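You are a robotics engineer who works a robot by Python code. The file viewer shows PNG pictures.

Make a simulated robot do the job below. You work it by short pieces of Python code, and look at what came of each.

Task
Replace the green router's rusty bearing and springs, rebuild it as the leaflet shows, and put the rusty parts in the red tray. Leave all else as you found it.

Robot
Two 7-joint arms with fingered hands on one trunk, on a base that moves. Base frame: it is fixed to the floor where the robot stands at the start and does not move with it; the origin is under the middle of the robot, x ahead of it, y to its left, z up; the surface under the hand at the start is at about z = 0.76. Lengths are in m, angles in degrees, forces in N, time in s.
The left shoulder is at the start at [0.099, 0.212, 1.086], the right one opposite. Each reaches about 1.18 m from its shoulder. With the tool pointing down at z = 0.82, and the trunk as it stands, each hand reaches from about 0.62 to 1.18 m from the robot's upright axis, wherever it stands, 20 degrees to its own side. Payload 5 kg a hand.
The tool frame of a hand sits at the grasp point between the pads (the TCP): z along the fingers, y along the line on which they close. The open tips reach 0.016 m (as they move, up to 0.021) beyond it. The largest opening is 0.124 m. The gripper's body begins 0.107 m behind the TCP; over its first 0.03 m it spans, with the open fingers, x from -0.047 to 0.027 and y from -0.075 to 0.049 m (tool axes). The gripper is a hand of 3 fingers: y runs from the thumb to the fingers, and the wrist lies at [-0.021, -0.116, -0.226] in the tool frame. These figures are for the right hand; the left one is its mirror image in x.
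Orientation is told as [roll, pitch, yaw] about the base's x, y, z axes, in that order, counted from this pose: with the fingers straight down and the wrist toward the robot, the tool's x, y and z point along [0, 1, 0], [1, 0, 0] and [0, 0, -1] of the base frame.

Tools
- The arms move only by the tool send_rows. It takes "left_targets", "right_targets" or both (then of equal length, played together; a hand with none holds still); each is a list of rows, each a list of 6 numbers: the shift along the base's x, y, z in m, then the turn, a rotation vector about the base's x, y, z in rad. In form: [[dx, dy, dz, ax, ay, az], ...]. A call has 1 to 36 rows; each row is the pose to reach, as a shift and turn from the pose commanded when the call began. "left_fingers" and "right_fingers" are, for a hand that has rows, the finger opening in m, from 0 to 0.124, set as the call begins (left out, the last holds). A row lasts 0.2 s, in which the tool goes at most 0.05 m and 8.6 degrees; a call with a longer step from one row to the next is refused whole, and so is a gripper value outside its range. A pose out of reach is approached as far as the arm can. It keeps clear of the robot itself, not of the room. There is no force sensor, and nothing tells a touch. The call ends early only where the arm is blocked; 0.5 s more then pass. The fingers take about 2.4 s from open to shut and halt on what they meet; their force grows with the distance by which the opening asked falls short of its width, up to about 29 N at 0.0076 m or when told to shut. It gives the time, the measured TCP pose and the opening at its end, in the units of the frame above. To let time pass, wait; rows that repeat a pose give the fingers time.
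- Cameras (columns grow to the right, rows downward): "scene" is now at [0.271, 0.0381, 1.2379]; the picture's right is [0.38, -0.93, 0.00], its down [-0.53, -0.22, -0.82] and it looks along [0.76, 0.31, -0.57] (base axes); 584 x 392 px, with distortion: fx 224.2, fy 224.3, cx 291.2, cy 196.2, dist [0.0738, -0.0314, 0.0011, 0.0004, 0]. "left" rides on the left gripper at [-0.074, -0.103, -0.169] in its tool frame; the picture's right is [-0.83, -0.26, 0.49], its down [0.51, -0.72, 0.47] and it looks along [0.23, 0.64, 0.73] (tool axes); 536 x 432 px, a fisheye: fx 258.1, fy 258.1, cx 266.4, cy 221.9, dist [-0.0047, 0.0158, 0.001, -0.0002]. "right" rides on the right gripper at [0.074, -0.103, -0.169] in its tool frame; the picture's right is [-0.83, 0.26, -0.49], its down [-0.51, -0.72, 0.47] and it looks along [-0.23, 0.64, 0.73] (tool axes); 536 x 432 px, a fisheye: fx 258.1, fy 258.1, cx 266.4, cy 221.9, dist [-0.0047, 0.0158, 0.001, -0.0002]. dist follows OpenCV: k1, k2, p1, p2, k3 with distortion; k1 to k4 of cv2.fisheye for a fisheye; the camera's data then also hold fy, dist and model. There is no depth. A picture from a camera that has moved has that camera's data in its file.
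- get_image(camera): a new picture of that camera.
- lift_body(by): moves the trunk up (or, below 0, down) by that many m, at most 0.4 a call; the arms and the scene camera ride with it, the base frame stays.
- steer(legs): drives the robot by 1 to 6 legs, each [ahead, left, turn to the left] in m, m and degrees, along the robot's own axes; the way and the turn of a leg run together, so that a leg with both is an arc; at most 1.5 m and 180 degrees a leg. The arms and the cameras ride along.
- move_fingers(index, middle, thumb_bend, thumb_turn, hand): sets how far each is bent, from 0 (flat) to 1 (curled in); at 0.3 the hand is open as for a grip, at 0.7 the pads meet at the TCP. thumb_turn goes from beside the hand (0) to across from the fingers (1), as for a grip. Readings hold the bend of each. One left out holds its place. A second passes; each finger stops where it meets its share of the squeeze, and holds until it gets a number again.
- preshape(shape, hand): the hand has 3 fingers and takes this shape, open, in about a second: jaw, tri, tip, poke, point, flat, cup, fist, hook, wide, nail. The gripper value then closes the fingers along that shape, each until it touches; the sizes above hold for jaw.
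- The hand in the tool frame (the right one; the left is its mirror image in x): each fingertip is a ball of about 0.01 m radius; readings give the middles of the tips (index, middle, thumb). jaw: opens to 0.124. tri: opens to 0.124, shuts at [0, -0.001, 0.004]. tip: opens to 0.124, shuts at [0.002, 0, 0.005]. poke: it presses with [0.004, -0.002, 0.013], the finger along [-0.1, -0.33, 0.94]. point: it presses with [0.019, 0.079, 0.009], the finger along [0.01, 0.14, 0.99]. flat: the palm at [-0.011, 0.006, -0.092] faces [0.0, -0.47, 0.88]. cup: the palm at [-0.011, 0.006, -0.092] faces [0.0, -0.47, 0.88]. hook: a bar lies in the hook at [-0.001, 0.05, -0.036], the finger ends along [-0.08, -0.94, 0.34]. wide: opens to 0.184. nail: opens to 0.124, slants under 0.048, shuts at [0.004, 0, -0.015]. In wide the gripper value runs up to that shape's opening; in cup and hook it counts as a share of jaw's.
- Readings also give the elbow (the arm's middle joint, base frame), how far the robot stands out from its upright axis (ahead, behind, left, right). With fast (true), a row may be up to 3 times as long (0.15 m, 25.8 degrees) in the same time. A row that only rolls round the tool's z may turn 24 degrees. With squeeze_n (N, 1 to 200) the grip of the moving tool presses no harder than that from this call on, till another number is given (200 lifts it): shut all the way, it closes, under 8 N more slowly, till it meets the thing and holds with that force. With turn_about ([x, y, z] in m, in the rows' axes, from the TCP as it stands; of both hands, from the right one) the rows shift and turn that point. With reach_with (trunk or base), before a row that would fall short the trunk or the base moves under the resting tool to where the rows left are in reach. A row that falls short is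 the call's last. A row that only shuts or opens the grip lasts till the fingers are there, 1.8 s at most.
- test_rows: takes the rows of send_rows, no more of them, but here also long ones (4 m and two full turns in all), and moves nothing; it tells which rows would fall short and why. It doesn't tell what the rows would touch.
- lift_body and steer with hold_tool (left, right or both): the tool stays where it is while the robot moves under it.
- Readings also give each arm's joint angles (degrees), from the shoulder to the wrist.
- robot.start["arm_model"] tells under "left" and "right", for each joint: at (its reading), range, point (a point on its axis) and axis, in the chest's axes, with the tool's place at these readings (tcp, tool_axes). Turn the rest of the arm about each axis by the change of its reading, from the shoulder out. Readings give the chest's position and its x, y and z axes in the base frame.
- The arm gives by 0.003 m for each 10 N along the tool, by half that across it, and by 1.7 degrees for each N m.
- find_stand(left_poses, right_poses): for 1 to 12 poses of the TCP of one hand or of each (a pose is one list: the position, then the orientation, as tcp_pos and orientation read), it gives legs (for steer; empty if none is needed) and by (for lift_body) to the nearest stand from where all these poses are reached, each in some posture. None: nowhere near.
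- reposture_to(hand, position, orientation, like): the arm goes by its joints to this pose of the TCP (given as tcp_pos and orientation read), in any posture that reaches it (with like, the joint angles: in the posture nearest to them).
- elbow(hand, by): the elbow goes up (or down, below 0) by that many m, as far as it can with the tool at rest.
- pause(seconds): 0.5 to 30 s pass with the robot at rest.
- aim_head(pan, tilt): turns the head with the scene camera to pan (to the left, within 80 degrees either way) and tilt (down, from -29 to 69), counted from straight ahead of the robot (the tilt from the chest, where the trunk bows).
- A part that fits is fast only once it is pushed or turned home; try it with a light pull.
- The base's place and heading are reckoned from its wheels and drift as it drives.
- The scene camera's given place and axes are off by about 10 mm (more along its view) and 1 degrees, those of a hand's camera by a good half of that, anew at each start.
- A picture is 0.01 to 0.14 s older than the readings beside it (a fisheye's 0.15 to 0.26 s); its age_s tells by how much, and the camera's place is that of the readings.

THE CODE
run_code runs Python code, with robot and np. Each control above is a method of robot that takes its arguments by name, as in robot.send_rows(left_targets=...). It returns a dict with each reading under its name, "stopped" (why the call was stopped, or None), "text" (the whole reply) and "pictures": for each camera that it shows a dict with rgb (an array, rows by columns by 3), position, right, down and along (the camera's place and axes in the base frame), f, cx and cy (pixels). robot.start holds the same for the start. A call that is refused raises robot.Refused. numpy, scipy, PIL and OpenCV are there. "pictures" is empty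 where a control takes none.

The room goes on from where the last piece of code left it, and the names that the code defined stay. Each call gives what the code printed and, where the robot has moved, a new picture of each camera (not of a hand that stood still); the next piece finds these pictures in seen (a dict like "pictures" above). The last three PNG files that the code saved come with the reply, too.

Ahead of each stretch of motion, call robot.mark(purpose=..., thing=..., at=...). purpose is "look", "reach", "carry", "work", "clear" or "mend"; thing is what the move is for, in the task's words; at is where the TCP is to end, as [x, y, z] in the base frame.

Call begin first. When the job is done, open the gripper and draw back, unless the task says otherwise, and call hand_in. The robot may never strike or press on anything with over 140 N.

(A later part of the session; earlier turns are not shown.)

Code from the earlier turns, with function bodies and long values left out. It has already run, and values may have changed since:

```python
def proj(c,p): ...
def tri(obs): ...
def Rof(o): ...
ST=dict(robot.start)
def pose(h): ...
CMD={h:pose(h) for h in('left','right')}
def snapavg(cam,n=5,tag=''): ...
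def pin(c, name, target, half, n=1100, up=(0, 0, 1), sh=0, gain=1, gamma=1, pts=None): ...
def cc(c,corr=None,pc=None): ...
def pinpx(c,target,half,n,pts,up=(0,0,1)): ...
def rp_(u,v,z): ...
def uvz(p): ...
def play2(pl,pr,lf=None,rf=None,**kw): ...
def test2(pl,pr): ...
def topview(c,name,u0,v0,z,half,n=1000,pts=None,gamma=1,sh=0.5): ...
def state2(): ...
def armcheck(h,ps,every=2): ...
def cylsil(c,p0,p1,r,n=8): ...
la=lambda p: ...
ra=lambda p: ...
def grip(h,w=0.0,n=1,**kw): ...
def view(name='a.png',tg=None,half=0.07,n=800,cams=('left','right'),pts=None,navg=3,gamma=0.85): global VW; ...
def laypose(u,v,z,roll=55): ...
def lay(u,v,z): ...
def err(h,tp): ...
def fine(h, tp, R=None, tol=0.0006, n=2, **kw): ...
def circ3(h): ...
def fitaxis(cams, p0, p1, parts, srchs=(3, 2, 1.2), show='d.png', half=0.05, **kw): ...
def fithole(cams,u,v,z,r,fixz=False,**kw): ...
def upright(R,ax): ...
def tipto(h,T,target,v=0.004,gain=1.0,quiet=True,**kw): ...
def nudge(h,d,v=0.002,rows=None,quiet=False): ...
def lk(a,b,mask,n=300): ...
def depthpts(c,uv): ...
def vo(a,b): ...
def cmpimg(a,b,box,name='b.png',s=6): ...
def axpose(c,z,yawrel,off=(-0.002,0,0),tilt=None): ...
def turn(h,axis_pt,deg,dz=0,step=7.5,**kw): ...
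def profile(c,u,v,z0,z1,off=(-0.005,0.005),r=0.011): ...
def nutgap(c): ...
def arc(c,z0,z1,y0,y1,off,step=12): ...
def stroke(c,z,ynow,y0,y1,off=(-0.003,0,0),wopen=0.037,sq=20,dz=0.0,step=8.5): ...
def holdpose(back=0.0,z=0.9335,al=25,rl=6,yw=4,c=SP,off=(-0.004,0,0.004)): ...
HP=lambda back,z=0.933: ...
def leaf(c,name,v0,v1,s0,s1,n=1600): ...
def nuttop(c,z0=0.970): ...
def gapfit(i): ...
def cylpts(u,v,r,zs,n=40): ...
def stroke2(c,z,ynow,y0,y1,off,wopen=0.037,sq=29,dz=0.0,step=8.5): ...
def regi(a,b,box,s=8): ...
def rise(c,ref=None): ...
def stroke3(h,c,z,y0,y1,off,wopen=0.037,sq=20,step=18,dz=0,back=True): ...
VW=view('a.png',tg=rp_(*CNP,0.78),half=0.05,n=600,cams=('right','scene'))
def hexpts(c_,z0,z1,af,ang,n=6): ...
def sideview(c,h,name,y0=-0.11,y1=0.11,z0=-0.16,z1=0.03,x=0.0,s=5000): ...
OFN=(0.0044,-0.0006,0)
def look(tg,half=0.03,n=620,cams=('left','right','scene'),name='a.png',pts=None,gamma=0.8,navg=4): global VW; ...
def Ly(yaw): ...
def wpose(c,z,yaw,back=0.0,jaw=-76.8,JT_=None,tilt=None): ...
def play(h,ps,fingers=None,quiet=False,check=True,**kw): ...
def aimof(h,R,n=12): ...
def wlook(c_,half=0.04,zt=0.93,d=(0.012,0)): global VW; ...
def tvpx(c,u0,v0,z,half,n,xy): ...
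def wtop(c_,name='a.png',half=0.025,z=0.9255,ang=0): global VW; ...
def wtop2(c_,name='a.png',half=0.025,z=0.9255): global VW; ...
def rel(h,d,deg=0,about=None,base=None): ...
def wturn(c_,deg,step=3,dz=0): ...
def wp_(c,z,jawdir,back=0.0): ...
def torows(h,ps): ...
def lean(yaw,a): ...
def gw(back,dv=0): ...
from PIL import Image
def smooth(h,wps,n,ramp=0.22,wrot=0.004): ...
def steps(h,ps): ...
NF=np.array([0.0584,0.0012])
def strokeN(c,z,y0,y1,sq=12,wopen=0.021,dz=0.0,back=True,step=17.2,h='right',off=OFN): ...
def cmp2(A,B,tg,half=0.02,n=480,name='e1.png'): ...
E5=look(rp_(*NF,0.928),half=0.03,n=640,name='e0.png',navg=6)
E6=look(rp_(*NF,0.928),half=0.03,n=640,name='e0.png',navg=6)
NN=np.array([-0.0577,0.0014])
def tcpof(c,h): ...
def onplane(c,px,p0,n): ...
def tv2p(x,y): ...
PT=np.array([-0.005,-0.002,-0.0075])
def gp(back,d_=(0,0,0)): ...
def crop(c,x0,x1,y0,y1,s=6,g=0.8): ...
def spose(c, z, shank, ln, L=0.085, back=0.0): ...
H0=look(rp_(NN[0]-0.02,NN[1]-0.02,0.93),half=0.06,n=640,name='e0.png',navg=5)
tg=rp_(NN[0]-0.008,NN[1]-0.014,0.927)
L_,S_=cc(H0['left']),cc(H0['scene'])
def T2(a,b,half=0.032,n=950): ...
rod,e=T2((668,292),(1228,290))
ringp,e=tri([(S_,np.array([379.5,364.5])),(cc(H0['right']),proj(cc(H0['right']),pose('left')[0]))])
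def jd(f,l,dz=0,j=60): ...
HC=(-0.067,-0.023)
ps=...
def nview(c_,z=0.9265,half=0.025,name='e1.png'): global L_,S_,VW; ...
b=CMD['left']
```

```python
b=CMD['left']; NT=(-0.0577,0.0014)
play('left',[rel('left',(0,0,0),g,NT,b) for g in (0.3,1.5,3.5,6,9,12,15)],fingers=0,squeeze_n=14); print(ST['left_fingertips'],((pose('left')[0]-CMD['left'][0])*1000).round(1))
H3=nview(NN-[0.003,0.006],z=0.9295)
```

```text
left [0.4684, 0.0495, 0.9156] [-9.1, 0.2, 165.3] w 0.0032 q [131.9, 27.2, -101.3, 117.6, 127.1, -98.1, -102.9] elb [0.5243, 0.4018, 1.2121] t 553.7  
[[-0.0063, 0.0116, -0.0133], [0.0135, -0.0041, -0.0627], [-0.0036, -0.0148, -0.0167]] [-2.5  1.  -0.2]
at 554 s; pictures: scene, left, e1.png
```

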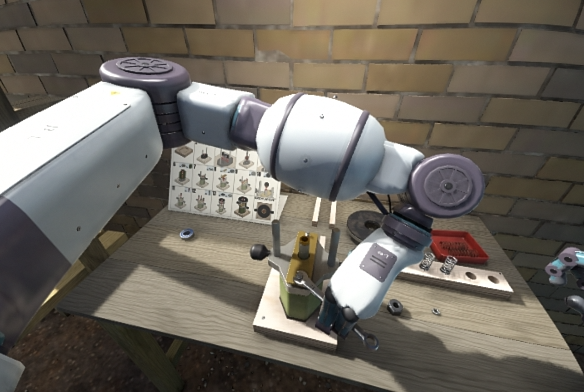

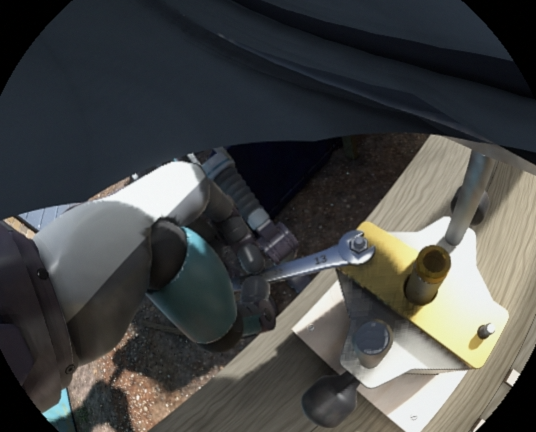

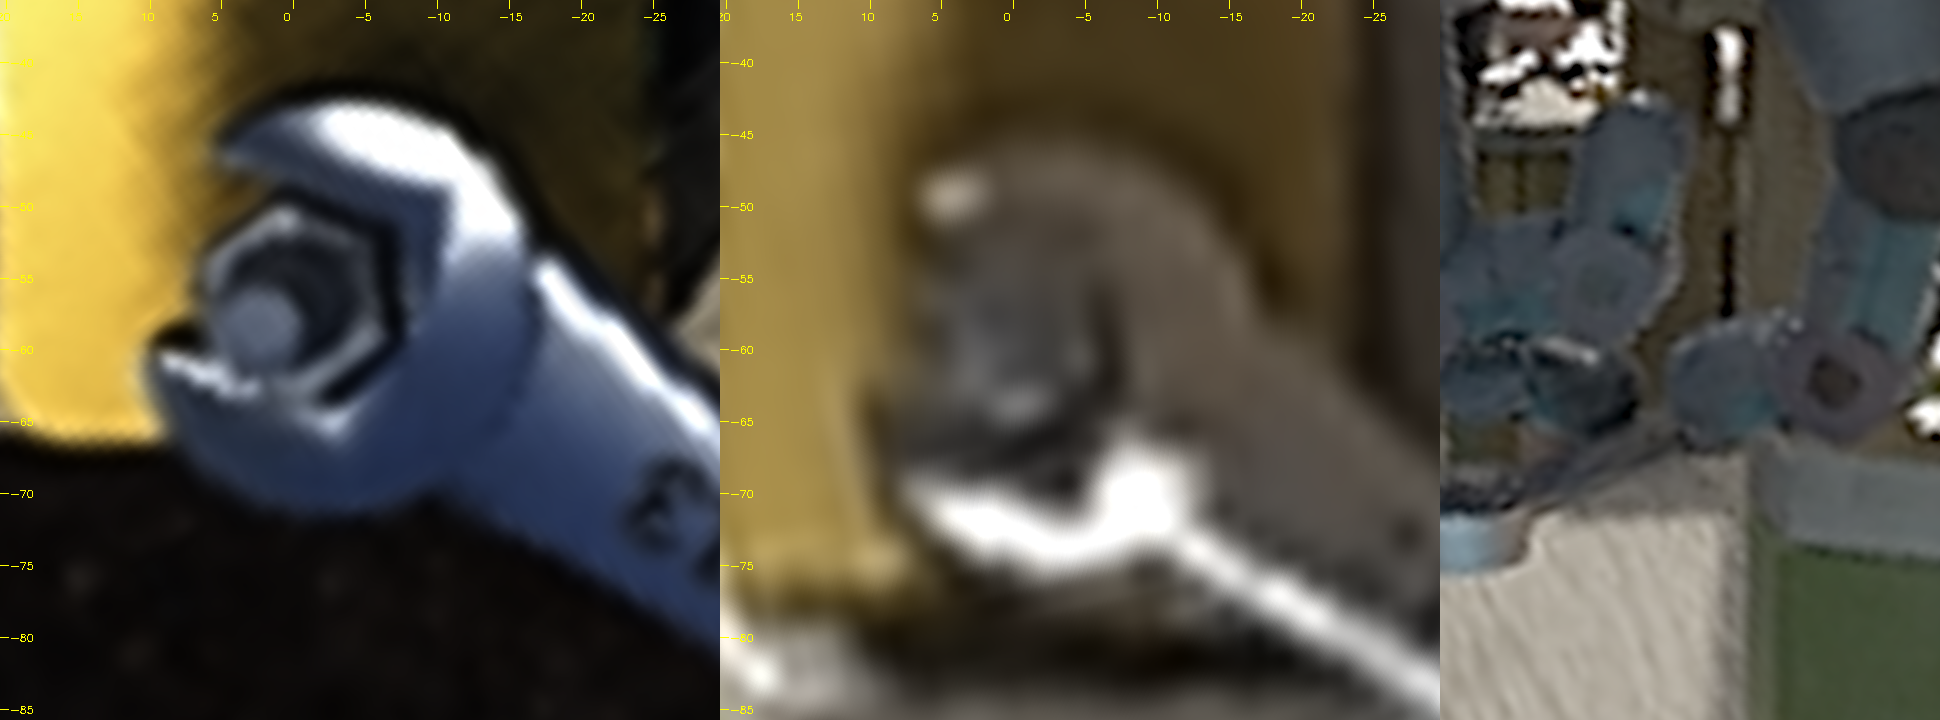

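```python
b=CMD['left']; NT=(-0.0567,0.0)
play('left',[rel('left',(0,0,0),g,NT,b) for g in (1.5,4,7,10,13)]); print(ST['left_fingertips'],((pose('left')[0]-CMD['left'][0])*1000).round(1))
H4=nview(NN-[0.003,0.006],z=0.9295)
```

```text
left [0.4898, 0.0428, 0.916] [-9.1, 0.1, 177.9] w 0.0031 q [132.9, 28.7, -102.6, 113.7, 130.1, -93.6, -97.5] elb [0.5193, 0.4103, 1.2145] t 555.3  
[[-0.0064, 0.0114, -0.0139], [0.0135, -0.0041, -0.0627], [-0.0024, -0.0152, -0.0158]] [-0.3 -1.   0.2]
at 555 s; pictures: scene, left, e1.png
```

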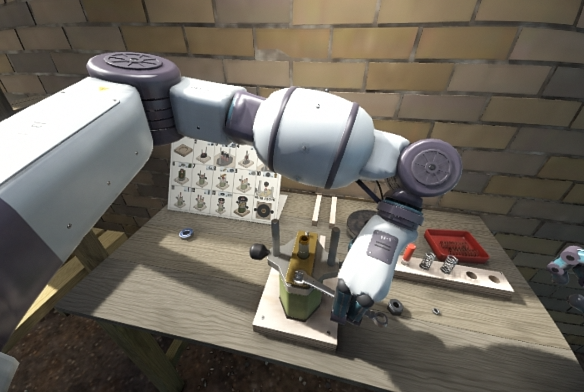

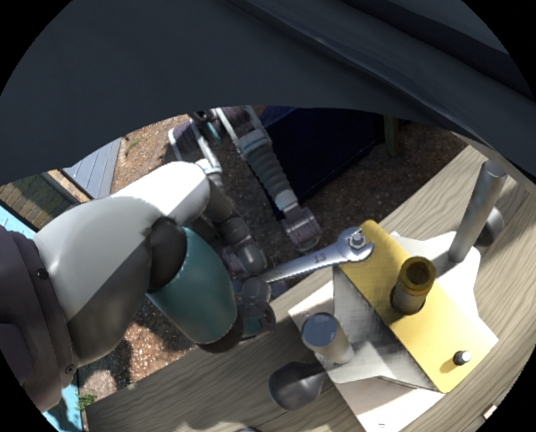

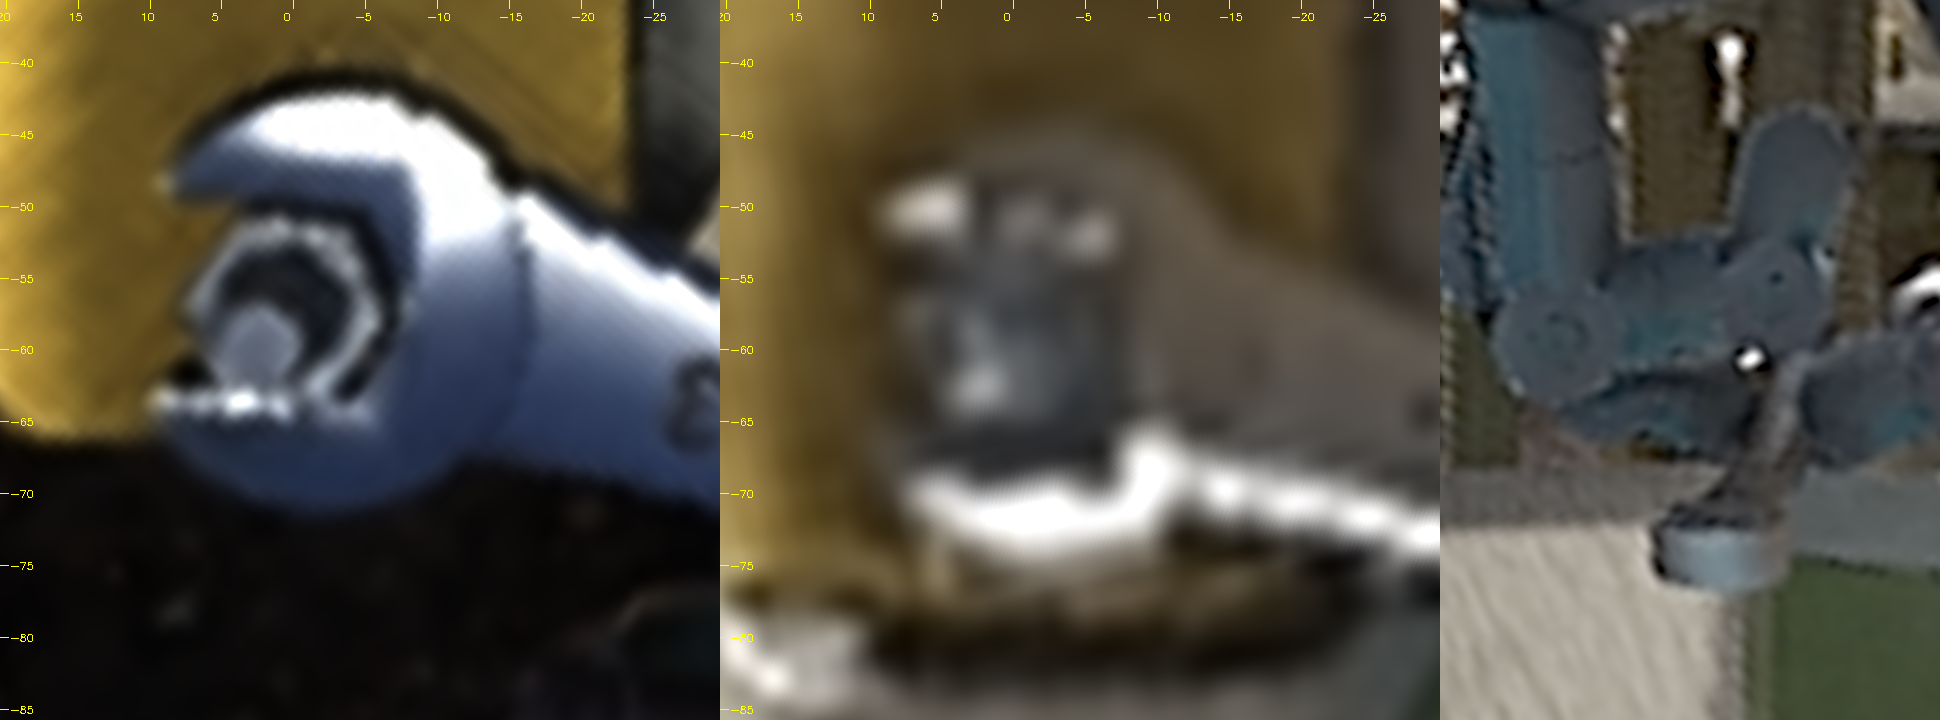

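```python
b=CMD['left']; NT=(-0.0568,0.0003)
ps=[rel('left',(0,0,0),g,NT,b) for g in (2.5,5,7)]+[rel('left',(0,0,0),6,NT,b)]
b2=ps[-1]
ps+=[rel('left',jd(-f,0,z,95),0,None,b2) for f,z in ((2,0),(6,0),(11,0),(16,1),(20,5),(22,13),(22,22))]
play('left',ps[:4],quiet=True)
robot.mark(purpose='clear',thing='spanner',at=[float(x) for x in ps[-1][0]])
play('left',ps[4:],fingers=0,squeeze_n=10); print(ST['left_fingertips'],uvz(pose('left')[0]))
H5=nview(NN-[0.003,0.012],z=0.9295,half=0.03)
```

```text
left [0.5047, 0.0225, 0.9384] [-8.9, 0.2, -176.0] w 0.0024 q [133.2, 27.4, -100.6, 110.2, 132.5, -92.9, -93.3] elb [0.5229, 0.3998, 1.2225] t 558.4  
[[-0.0069, 0.0092, -0.0148], [0.0129, -0.0043, -0.066], [-0.0035, -0.0158, -0.0148]] [-0.0731 -0.1064  0.9384]
at 558 s; pictures: scene, left, e1.png
```

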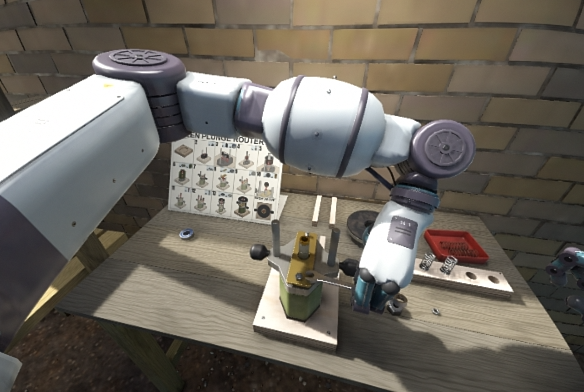

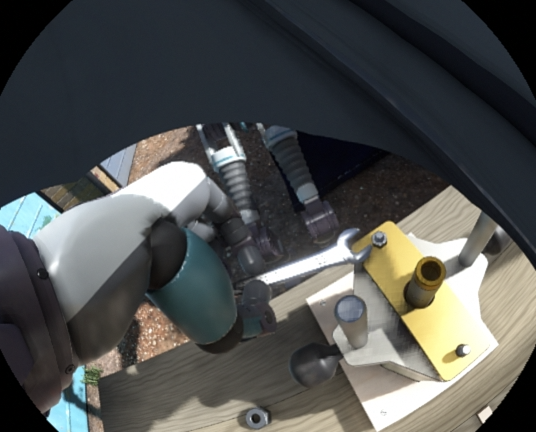

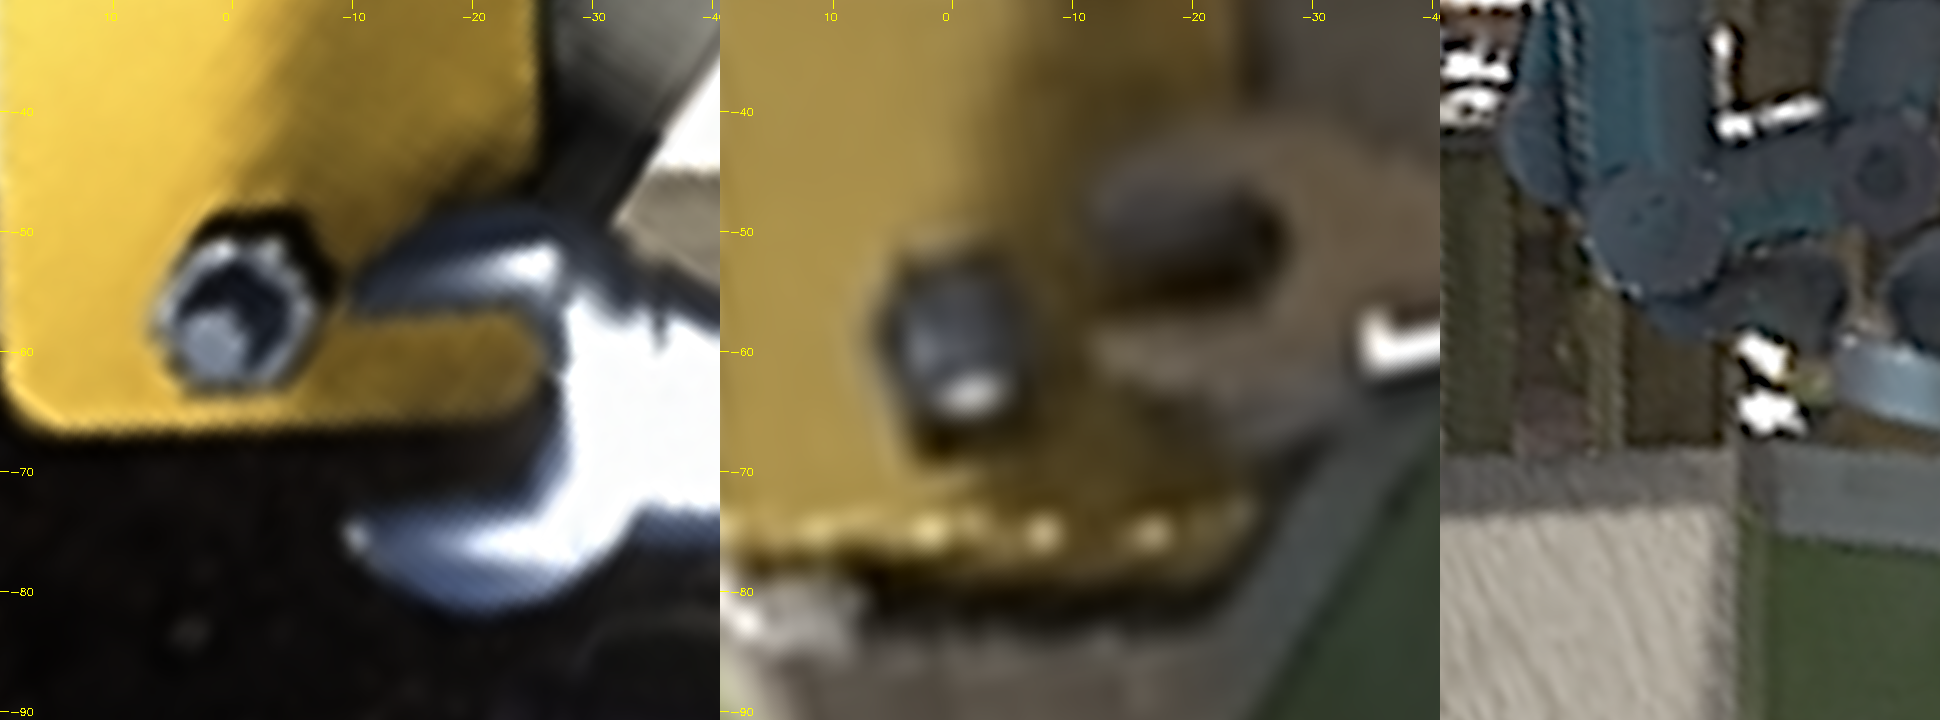

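```python
LAY=(0.02,0.25)
ps=smooth('left',[(rp_(-0.082,-0.095,0.968),lean(-183,-10)),(rp_(-0.083,0.0,0.975),lean(-180,-10)),(rp_(-0.075,0.13,0.965),lean(-180,-10)),(rp_(-0.02,0.225,0.87),lean(-180,-7)),(rp_(*LAY,0.795),lean(-180,-3)),(rp_(*LAY,0.772),lean(-180,0))],30,ramp=0.25)
print(steps('left',ps)); armcheck('left',ps,5)
robot.mark(purpose='carry',thing='spanner',at=[float(x) for x in rp_(*LAY,0.758)])
play('left',ps+[(rp_(*LAY,z),Ly(-180)) for z in (0.766,0.761,0.7585)]); print(ST['left_fingertips'])
H6=look(rp_(*LAY,0.765),half=0.11,n=800,cams=('left','scene'),name='e0.png')
```

```text
(np.float64(0.025), np.float64(1.4))
[ 133.   27. -101.  110.  133.  -93.  -94.] 0.0 elb [0.01 0.26 1.22] wr [ 0.04 -0.18  1.16] tcp [-0.07 -0.11  0.94]
[ 136.   32. -100.  114.  136.  -93.  -89.] 0.0 elb [-0.    0.3   1.24] wr [ 0.03 -0.14  1.19] tcp [-0.08 -0.07  0.97]
[ 137.   47. -101.  121.  134.  -98.  -93.] 0.0 elb [-0.05  0.42  1.23] wr [ 0.03 -0.02  1.19] tcp [-0.08  0.04  0.97]
[ 138.   60. -103.  123.  129. -104. -101.] 0.0 elb [-0.12  0.5   1.21] wr [0.04 0.09 1.18] tcp [-0.07  0.15  0.96]
[ 132.   66. -107.  117.  119. -104. -115.] 0.0 elb [-0.15  0.53  1.17] wr [0.09 0.17 1.1 ] tcp [-0.03  0.22  0.88]
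[ 126.   66. -109.  108.  113.  -99. -128.] 0.0 elb [-0.15  0.53  1.15] wr [0.14 0.22 1.02] tcp [0.02 0.25 0.8 ]
[ 123.   66. -109.  106.  113.  -96. -132.] 0.0 elb [-0.15  0.53  1.14] wr [0.14 0.23 1.  ] tcp [0.02 0.25 0.77]
left [0.531, 0.39, 0.7575] [-0.3, 0.2, -169.5] w 0.0024 q [121.6, 66.3, -108.7, 106.3, 111.6, -95.4, -131.8] elb [0.3106, 0.6349, 1.1346] t 565.4  
[[-0.0058, 0.0104, -0.0125], [0.0129, -0.0043, -0.066], [-0.0038, -0.0146, -0.0177]]
at 565 s; pictures: scene, left, e0.png
```

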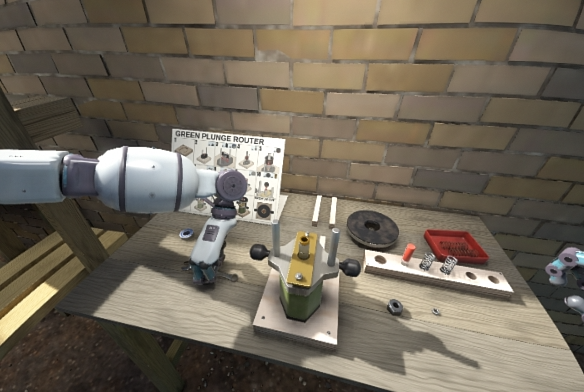

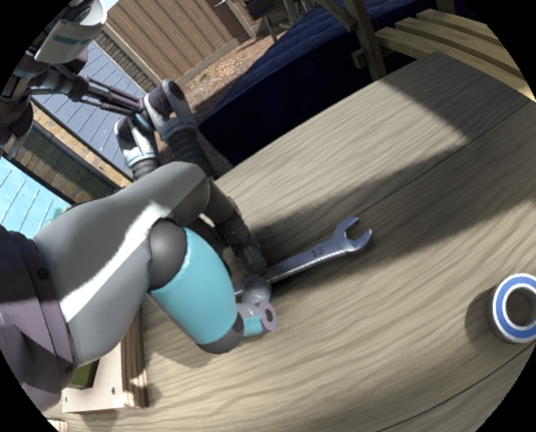

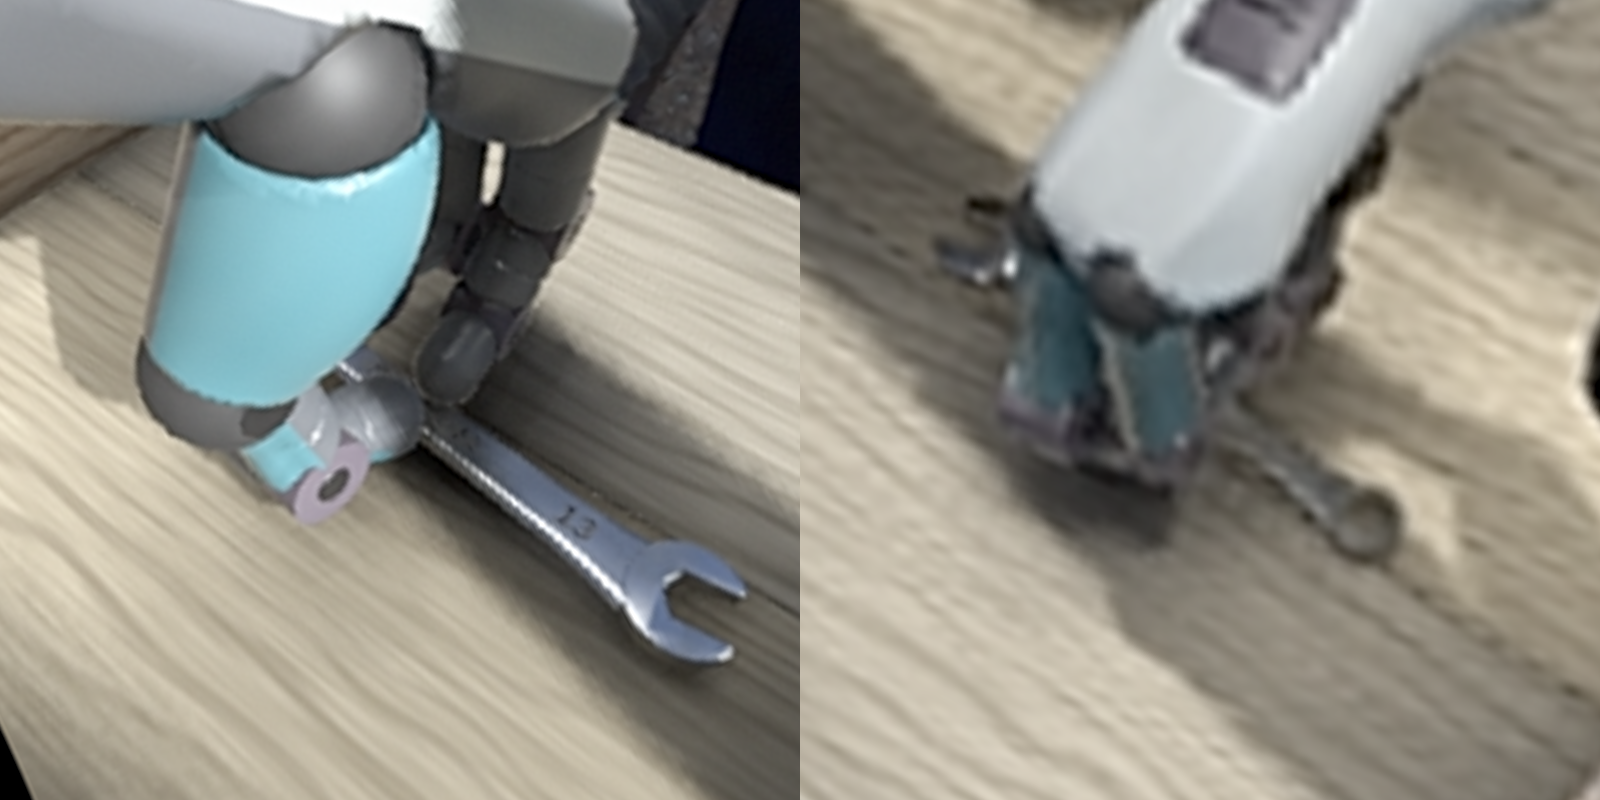

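```python
SPOSE=(rp_(*LAY,0.7570),Ly(-180))
robot.mark(purpose='clear',thing='spanner',at=[float(x) for x in rp_(*LAY,0.79)])
play('left',[CMD['left']]+[(rp_(*LAY,z),Ly(-180)) for z in (0.766,0.785)],fingers=0.024,quiet=True)
H7=snapavg('left',5)
NN=np.array([-0.0568,0.0002])
OBL=(rp_(0.115,0.165,0.845),Ly(-100))
pl=smooth('left',[(rp_(0.065,0.215,0.83),Ly(-145)),OBL],16,ramp=0.25)
pr=smooth('right',[(rp_(-0.05,-0.27,0.97),Rof([0,-18,75])),axpose((-0.078,-0.09),0.975,70,OFN),axpose((-0.066,-0.015),0.965,66,OFN),axpose(NN,0.94,64,OFN)],16,ramp=0.25)
print(steps('left',pl),steps('right',pr))
robot.mark(purpose='reach',thing='near nut',at=[float(x) for x in pr[-1][0]])
if test2(pl,pr): play2(pl,pr,rf=0.021)
F3=look(rp_(*NN,0.93),half=0.035,n=640,name='e0.png',navg=6,pts=np.vstack([rp_(*NN,0.931),rp_(*NN,0.9195)]))
Image.fromarray(np.hstack([topview(cc(F3['right']),None,*NN,0.926,0.016,600,gamma=0.8,sh=1.2),topview(cc(H7),None,*LAY,0.765,0.11,600)])).save('e1.png')
```

```text
(np.float64(0.014), np.float64(6.3)) (np.float64(0.036), np.float64(5.3))
16 every row is in reach
left fingertips at the last pose, as now bent (base frame): [[0.635, 0.302, 0.859], [0.652, 0.329, 0.902], [0.637, 0.347, 0.861]]
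right fingertips at the last pose, as now bent (base frame): [[0.506, 0.151, 0.955], [0.517, 0.123, 0.998], [0.498, 0.111, 0.957]]
left [0.637, 0.3231, 0.8451] [-0.3, 0.1, -89.3] w 0.0242 q [127.4, 70.6, -104.9, 104.6, 123.2, -61.2, -67.6] elb [0.2796, 0.6514, 1.1536] t 571.2  
right [0.504, 0.1315, 0.9402] [0.0, 0.1, 74.7] w 0.0196 q [117.1, 30.7, -81.8, 128.5, 74.2, -63.3, 25.5] elb [0.5157, -0.4254, 1.1099] t 571.2
at 571 s; pictures: scene, right, left, e0.png, e1.png
```

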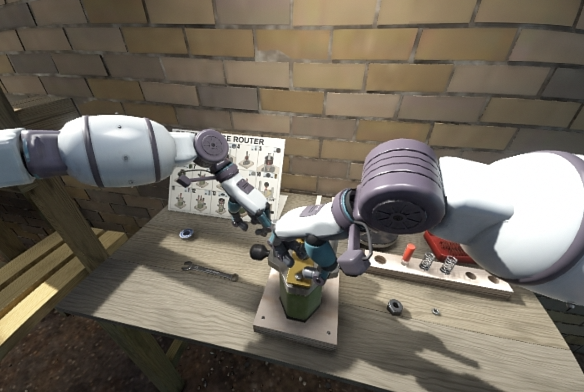

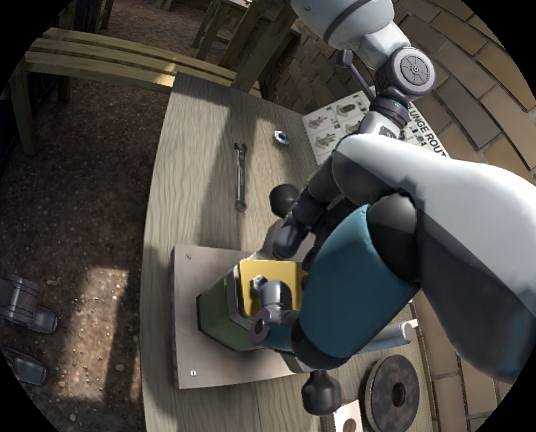

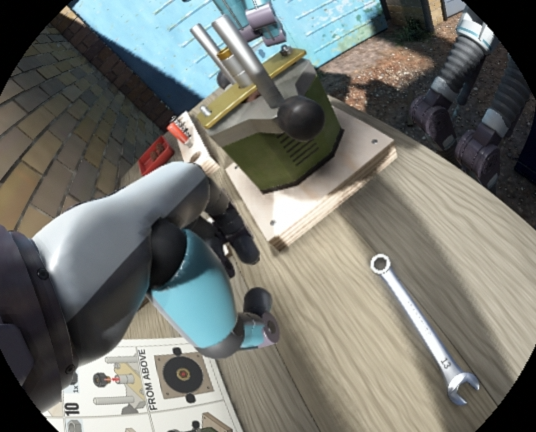

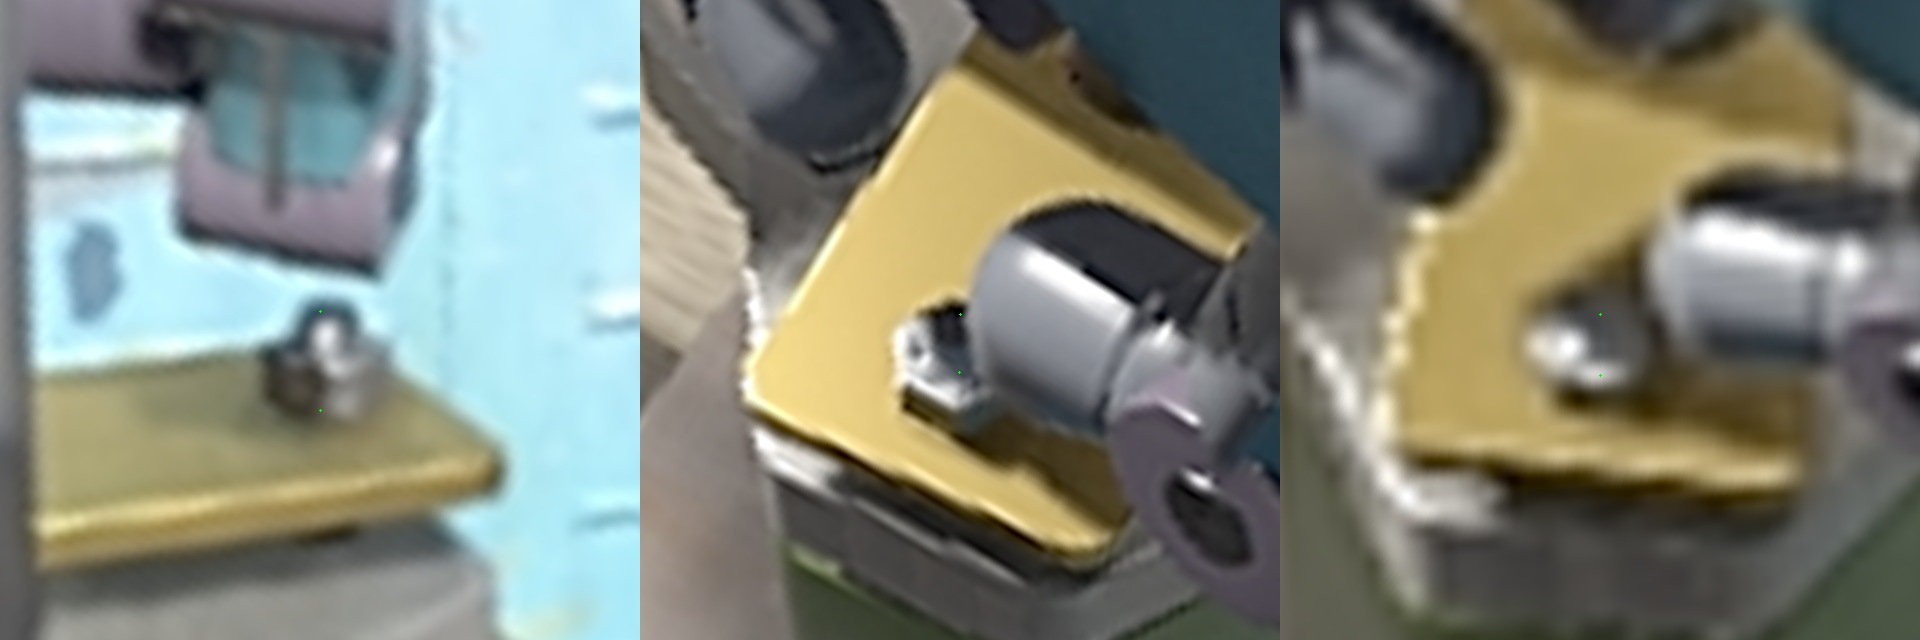

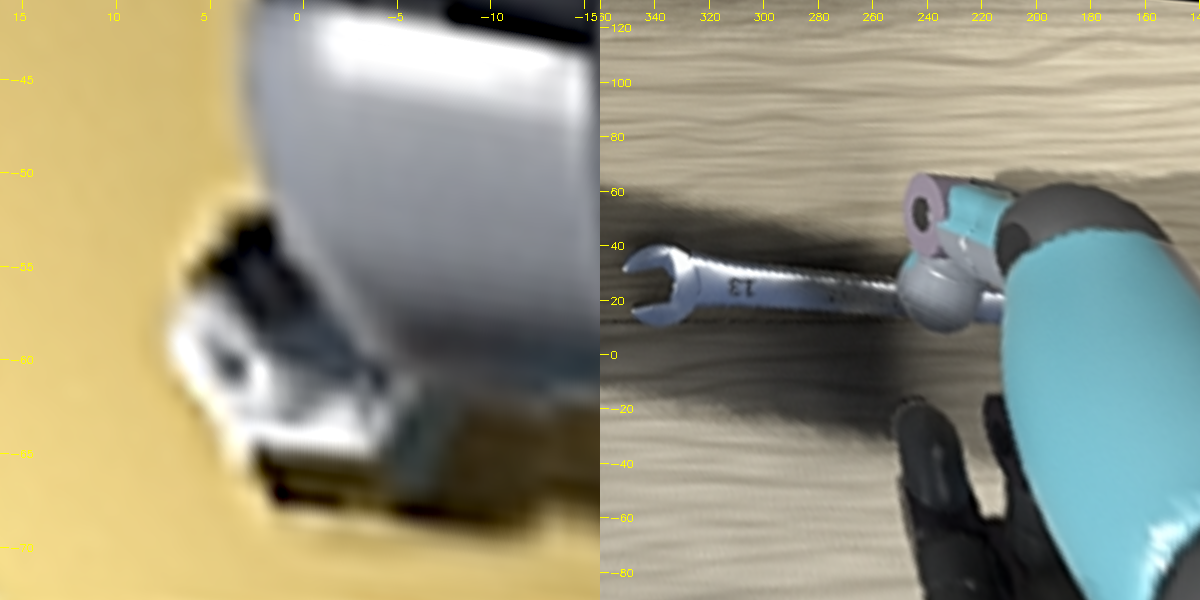

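```python
NN=np.array([-0.0574,0.0])
robot.mark(purpose='work',thing='near nut',at=[float(x) for x in axpose(NN,0.9156,64,OFN)[0]])
play('right',[axpose(NN,z,64,OFN) for z in (0.931,0.921,0.9156)],quiet=True)
play('right',[CMD['right']]+arc(NN,0.9156,0.9158,64,146,OFN,16.5),fingers=0,squeeze_n=14); print(ST['right_fingertips'])
play('right',[CMD['right']]+arc(NN,0.9158,0.9158,146,56,OFN,18),fingers=0.021,quiet=True)
F4=look(rp_(*NN,0.926),half=0.025,n=640,name='e0.png',navg=6)
for i in range(3): strokeN(NN,0.9158,56,146,dz=0.0003,step=18)
F5=look(rp_(*NN,0.926),half=0.025,n=640,name='e1.png',navg=6)
```

```text
right [0.5024, 0.1347, 0.9185] [0.0, -0.3, 156.8] w 0.0069 q [112.5, 17.5, -78.2, 104.9, 117.2, -87.4, -68.7] elb [0.5464, -0.3206, 1.0652] t 574.2  
[[0.0067, 0.0117, -0.0137], [-0.0116, -0.004, -0.0631], [0.0031, -0.0164, -0.0163]]
z 0.9172 yaw 156.8 w 0.0059 | back z 0.9162 581.9
z 0.9182 yaw 156.7 w 0.0067 | back z 0.9179 586.9
z 0.9174 yaw 156.7 w 0.0077 | back z 0.9176 592.1
at 592 s; pictures: scene, right, e0.png, e1.png
```

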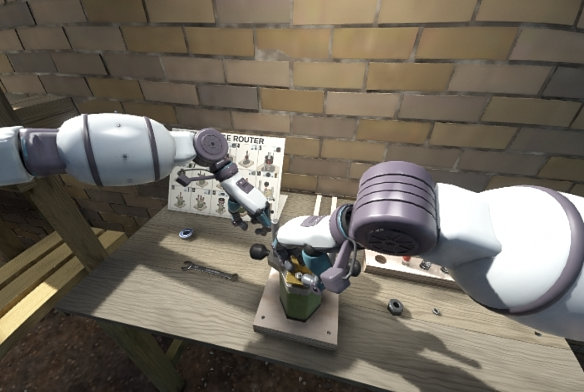

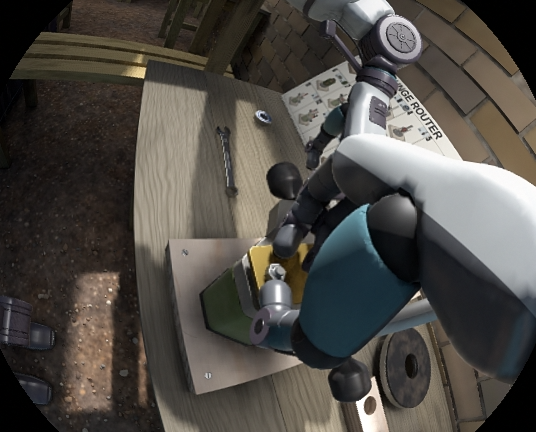

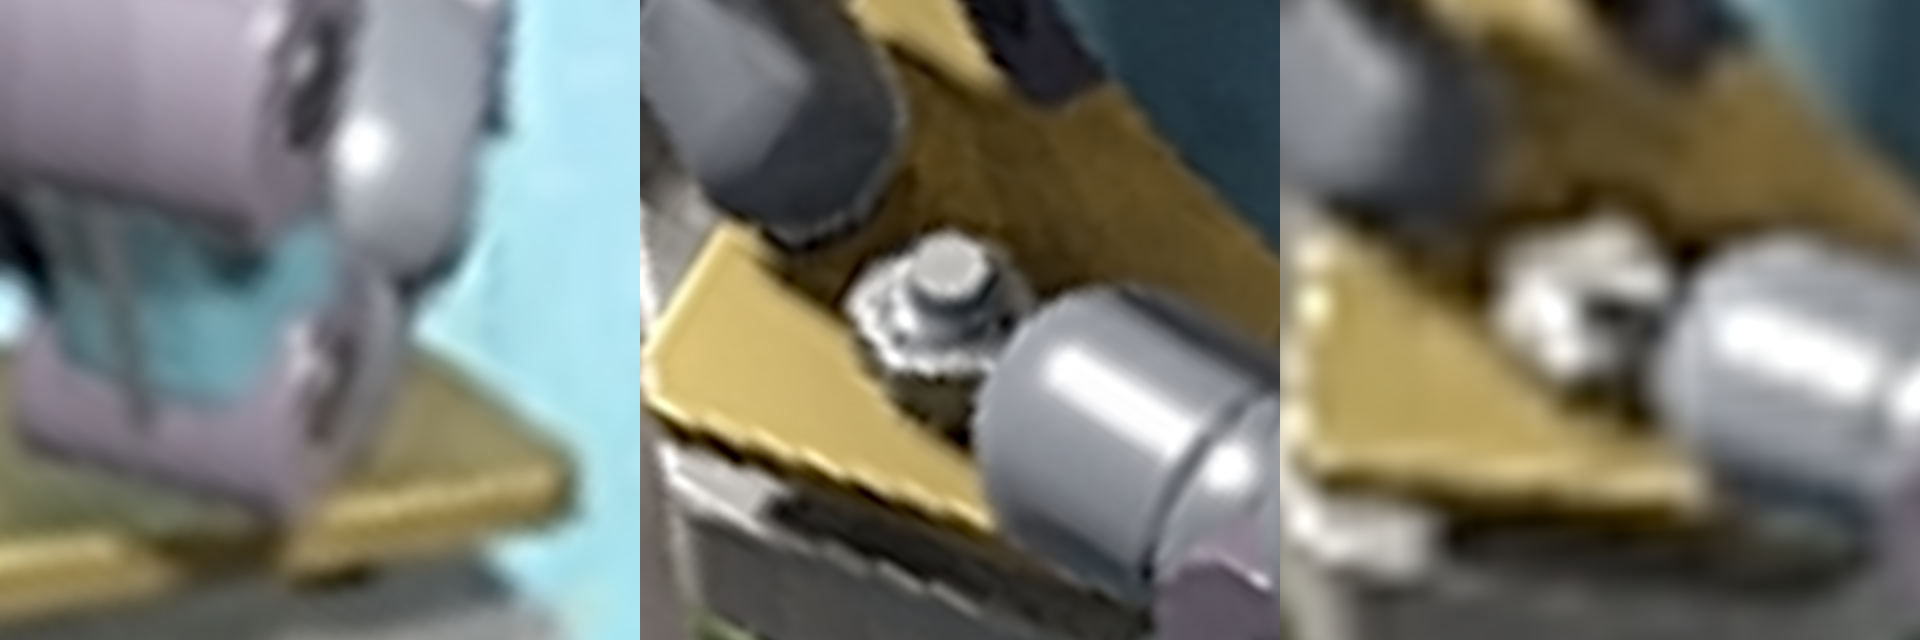

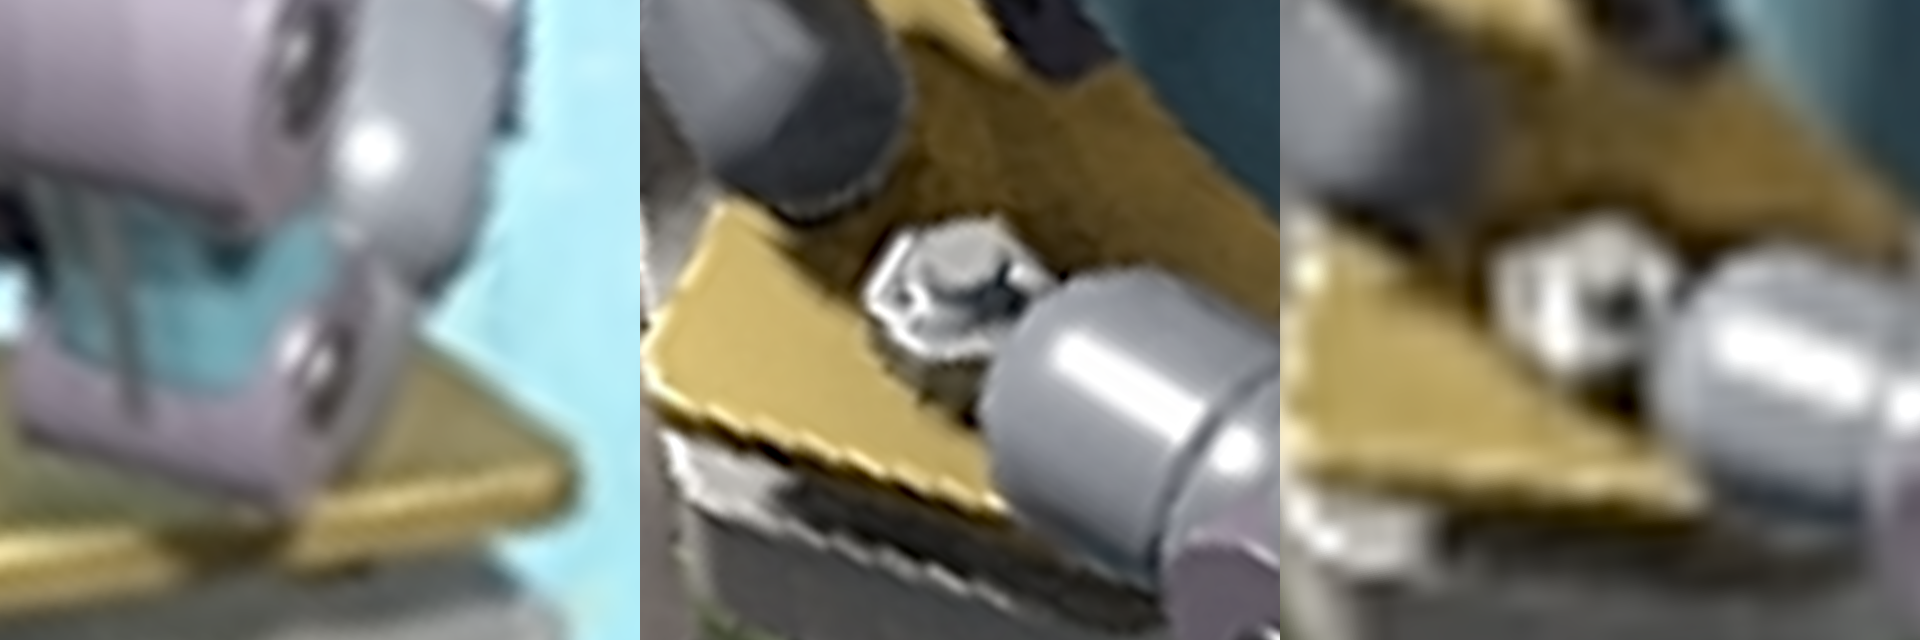

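```python
for i in range(10): strokeN(NN,0.9162,56,146,dz=0.0003,step=18)
F6=look(rp_(*NN,0.926),half=0.025,n=640,name='e0.png',navg=6)
Image.fromarray(np.hstack([pin(cc(X['right']),None,rp_(*c_,0.928),0.014,480,sh=0.8,gamma=0.9) for X,c_ in ((F5,NN),(F6,NN),(E5,NF),(E6,NF))])).save('e1.png')
```

```text
z 0.9187 yaw 156.9 w 0.0068 | back z 0.9169 597.3
z 0.9186 yaw 156.7 w 0.0081 | back z 0.9186 602.4
z 0.9184 yaw 156.9 w 0.0068 | back z 0.9177 607.6
z 0.9177 yaw 156.7 w 0.0069 | back z 0.9174 612.3
z 0.9194 yaw 156.7 w 0.0077 | back z 0.9184 617.3
z 0.9180 yaw 157.0 w 0.0063 | back z 0.9157 622.5
z 0.9188 yaw 156.9 w 0.0077 | back z 0.9169 627.5
z 0.9174 yaw 156.7 w 0.0068 | back z 0.9172 632.7
z 0.9186 yaw 156.7 w 0.0074 | back z 0.9179 637.7
z 0.9192 yaw 156.9 w 0.0075 | back z 0.9176 642.9
at 643 s; pictures: scene, e0.png, e1.png
```

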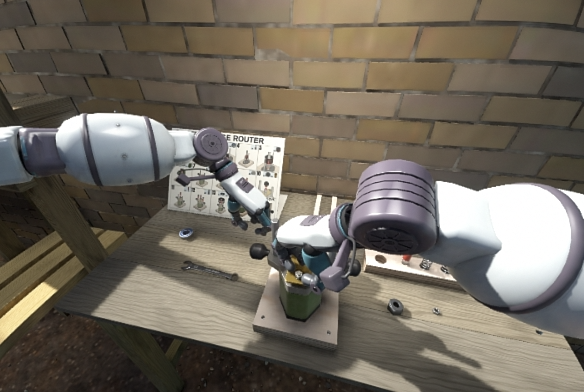

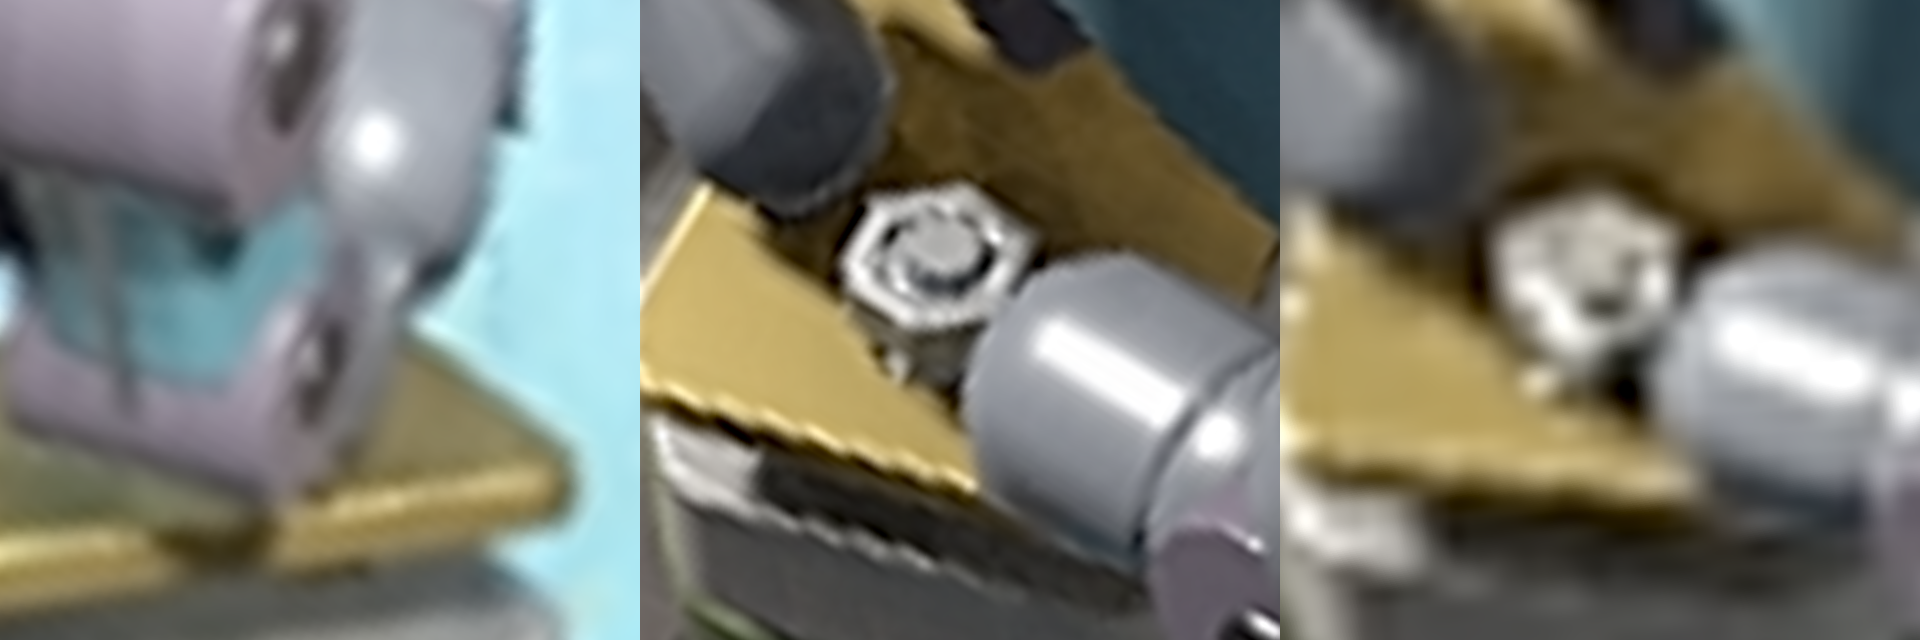

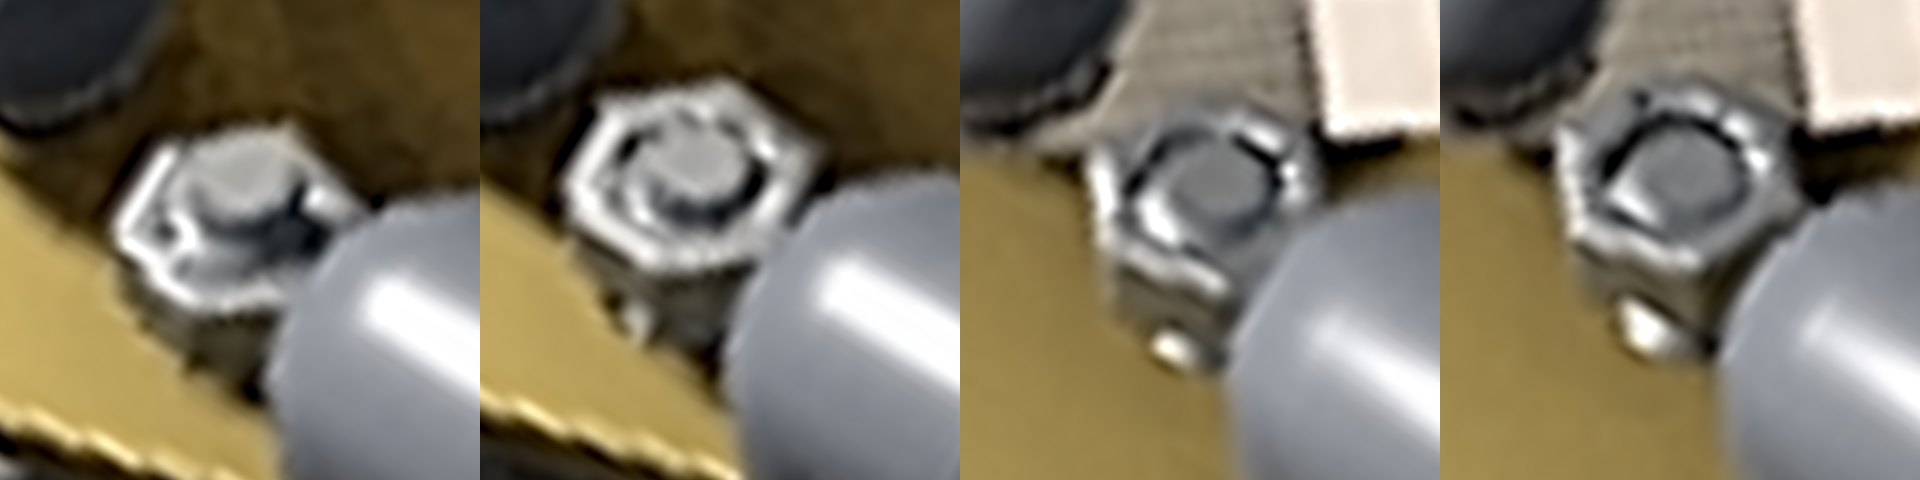

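```python
for i in range(5): strokeN(NN,0.9162,56,146,dz=0.0003,step=18,sq=10)
F7=look(rp_(*NN,0.926),half=0.025,n=640,name='e0.png',navg=6)
Image.fromarray(np.hstack([pin(cc(X['right']),None,rp_(*c_,0.928),0.014,480,sh=0.8,gamma=0.9) for X,c_ in ((F6,NN),(F7,NN),(E6,NF))]+[topview(cc(F7['right']),None,*NN,0.931,0.014,480)])).save('e1.png')
```

```text
z 0.9189 yaw 156.7 w 0.0083 | back z 0.9172 648.0
z 0.9176 yaw 156.5 w 0.0083 | back z 0.9186 653.0
z 0.9188 yaw 156.7 w 0.0080 | back z 0.9169 658.2
z 0.9178 yaw 156.8 w 0.0084 | back z 0.9166 663.0
z 0.9199 yaw 156.8 w 0.0079 | back z 0.9176 668.1
at 668 s; pictures: scene, e0.png, e1.png
```

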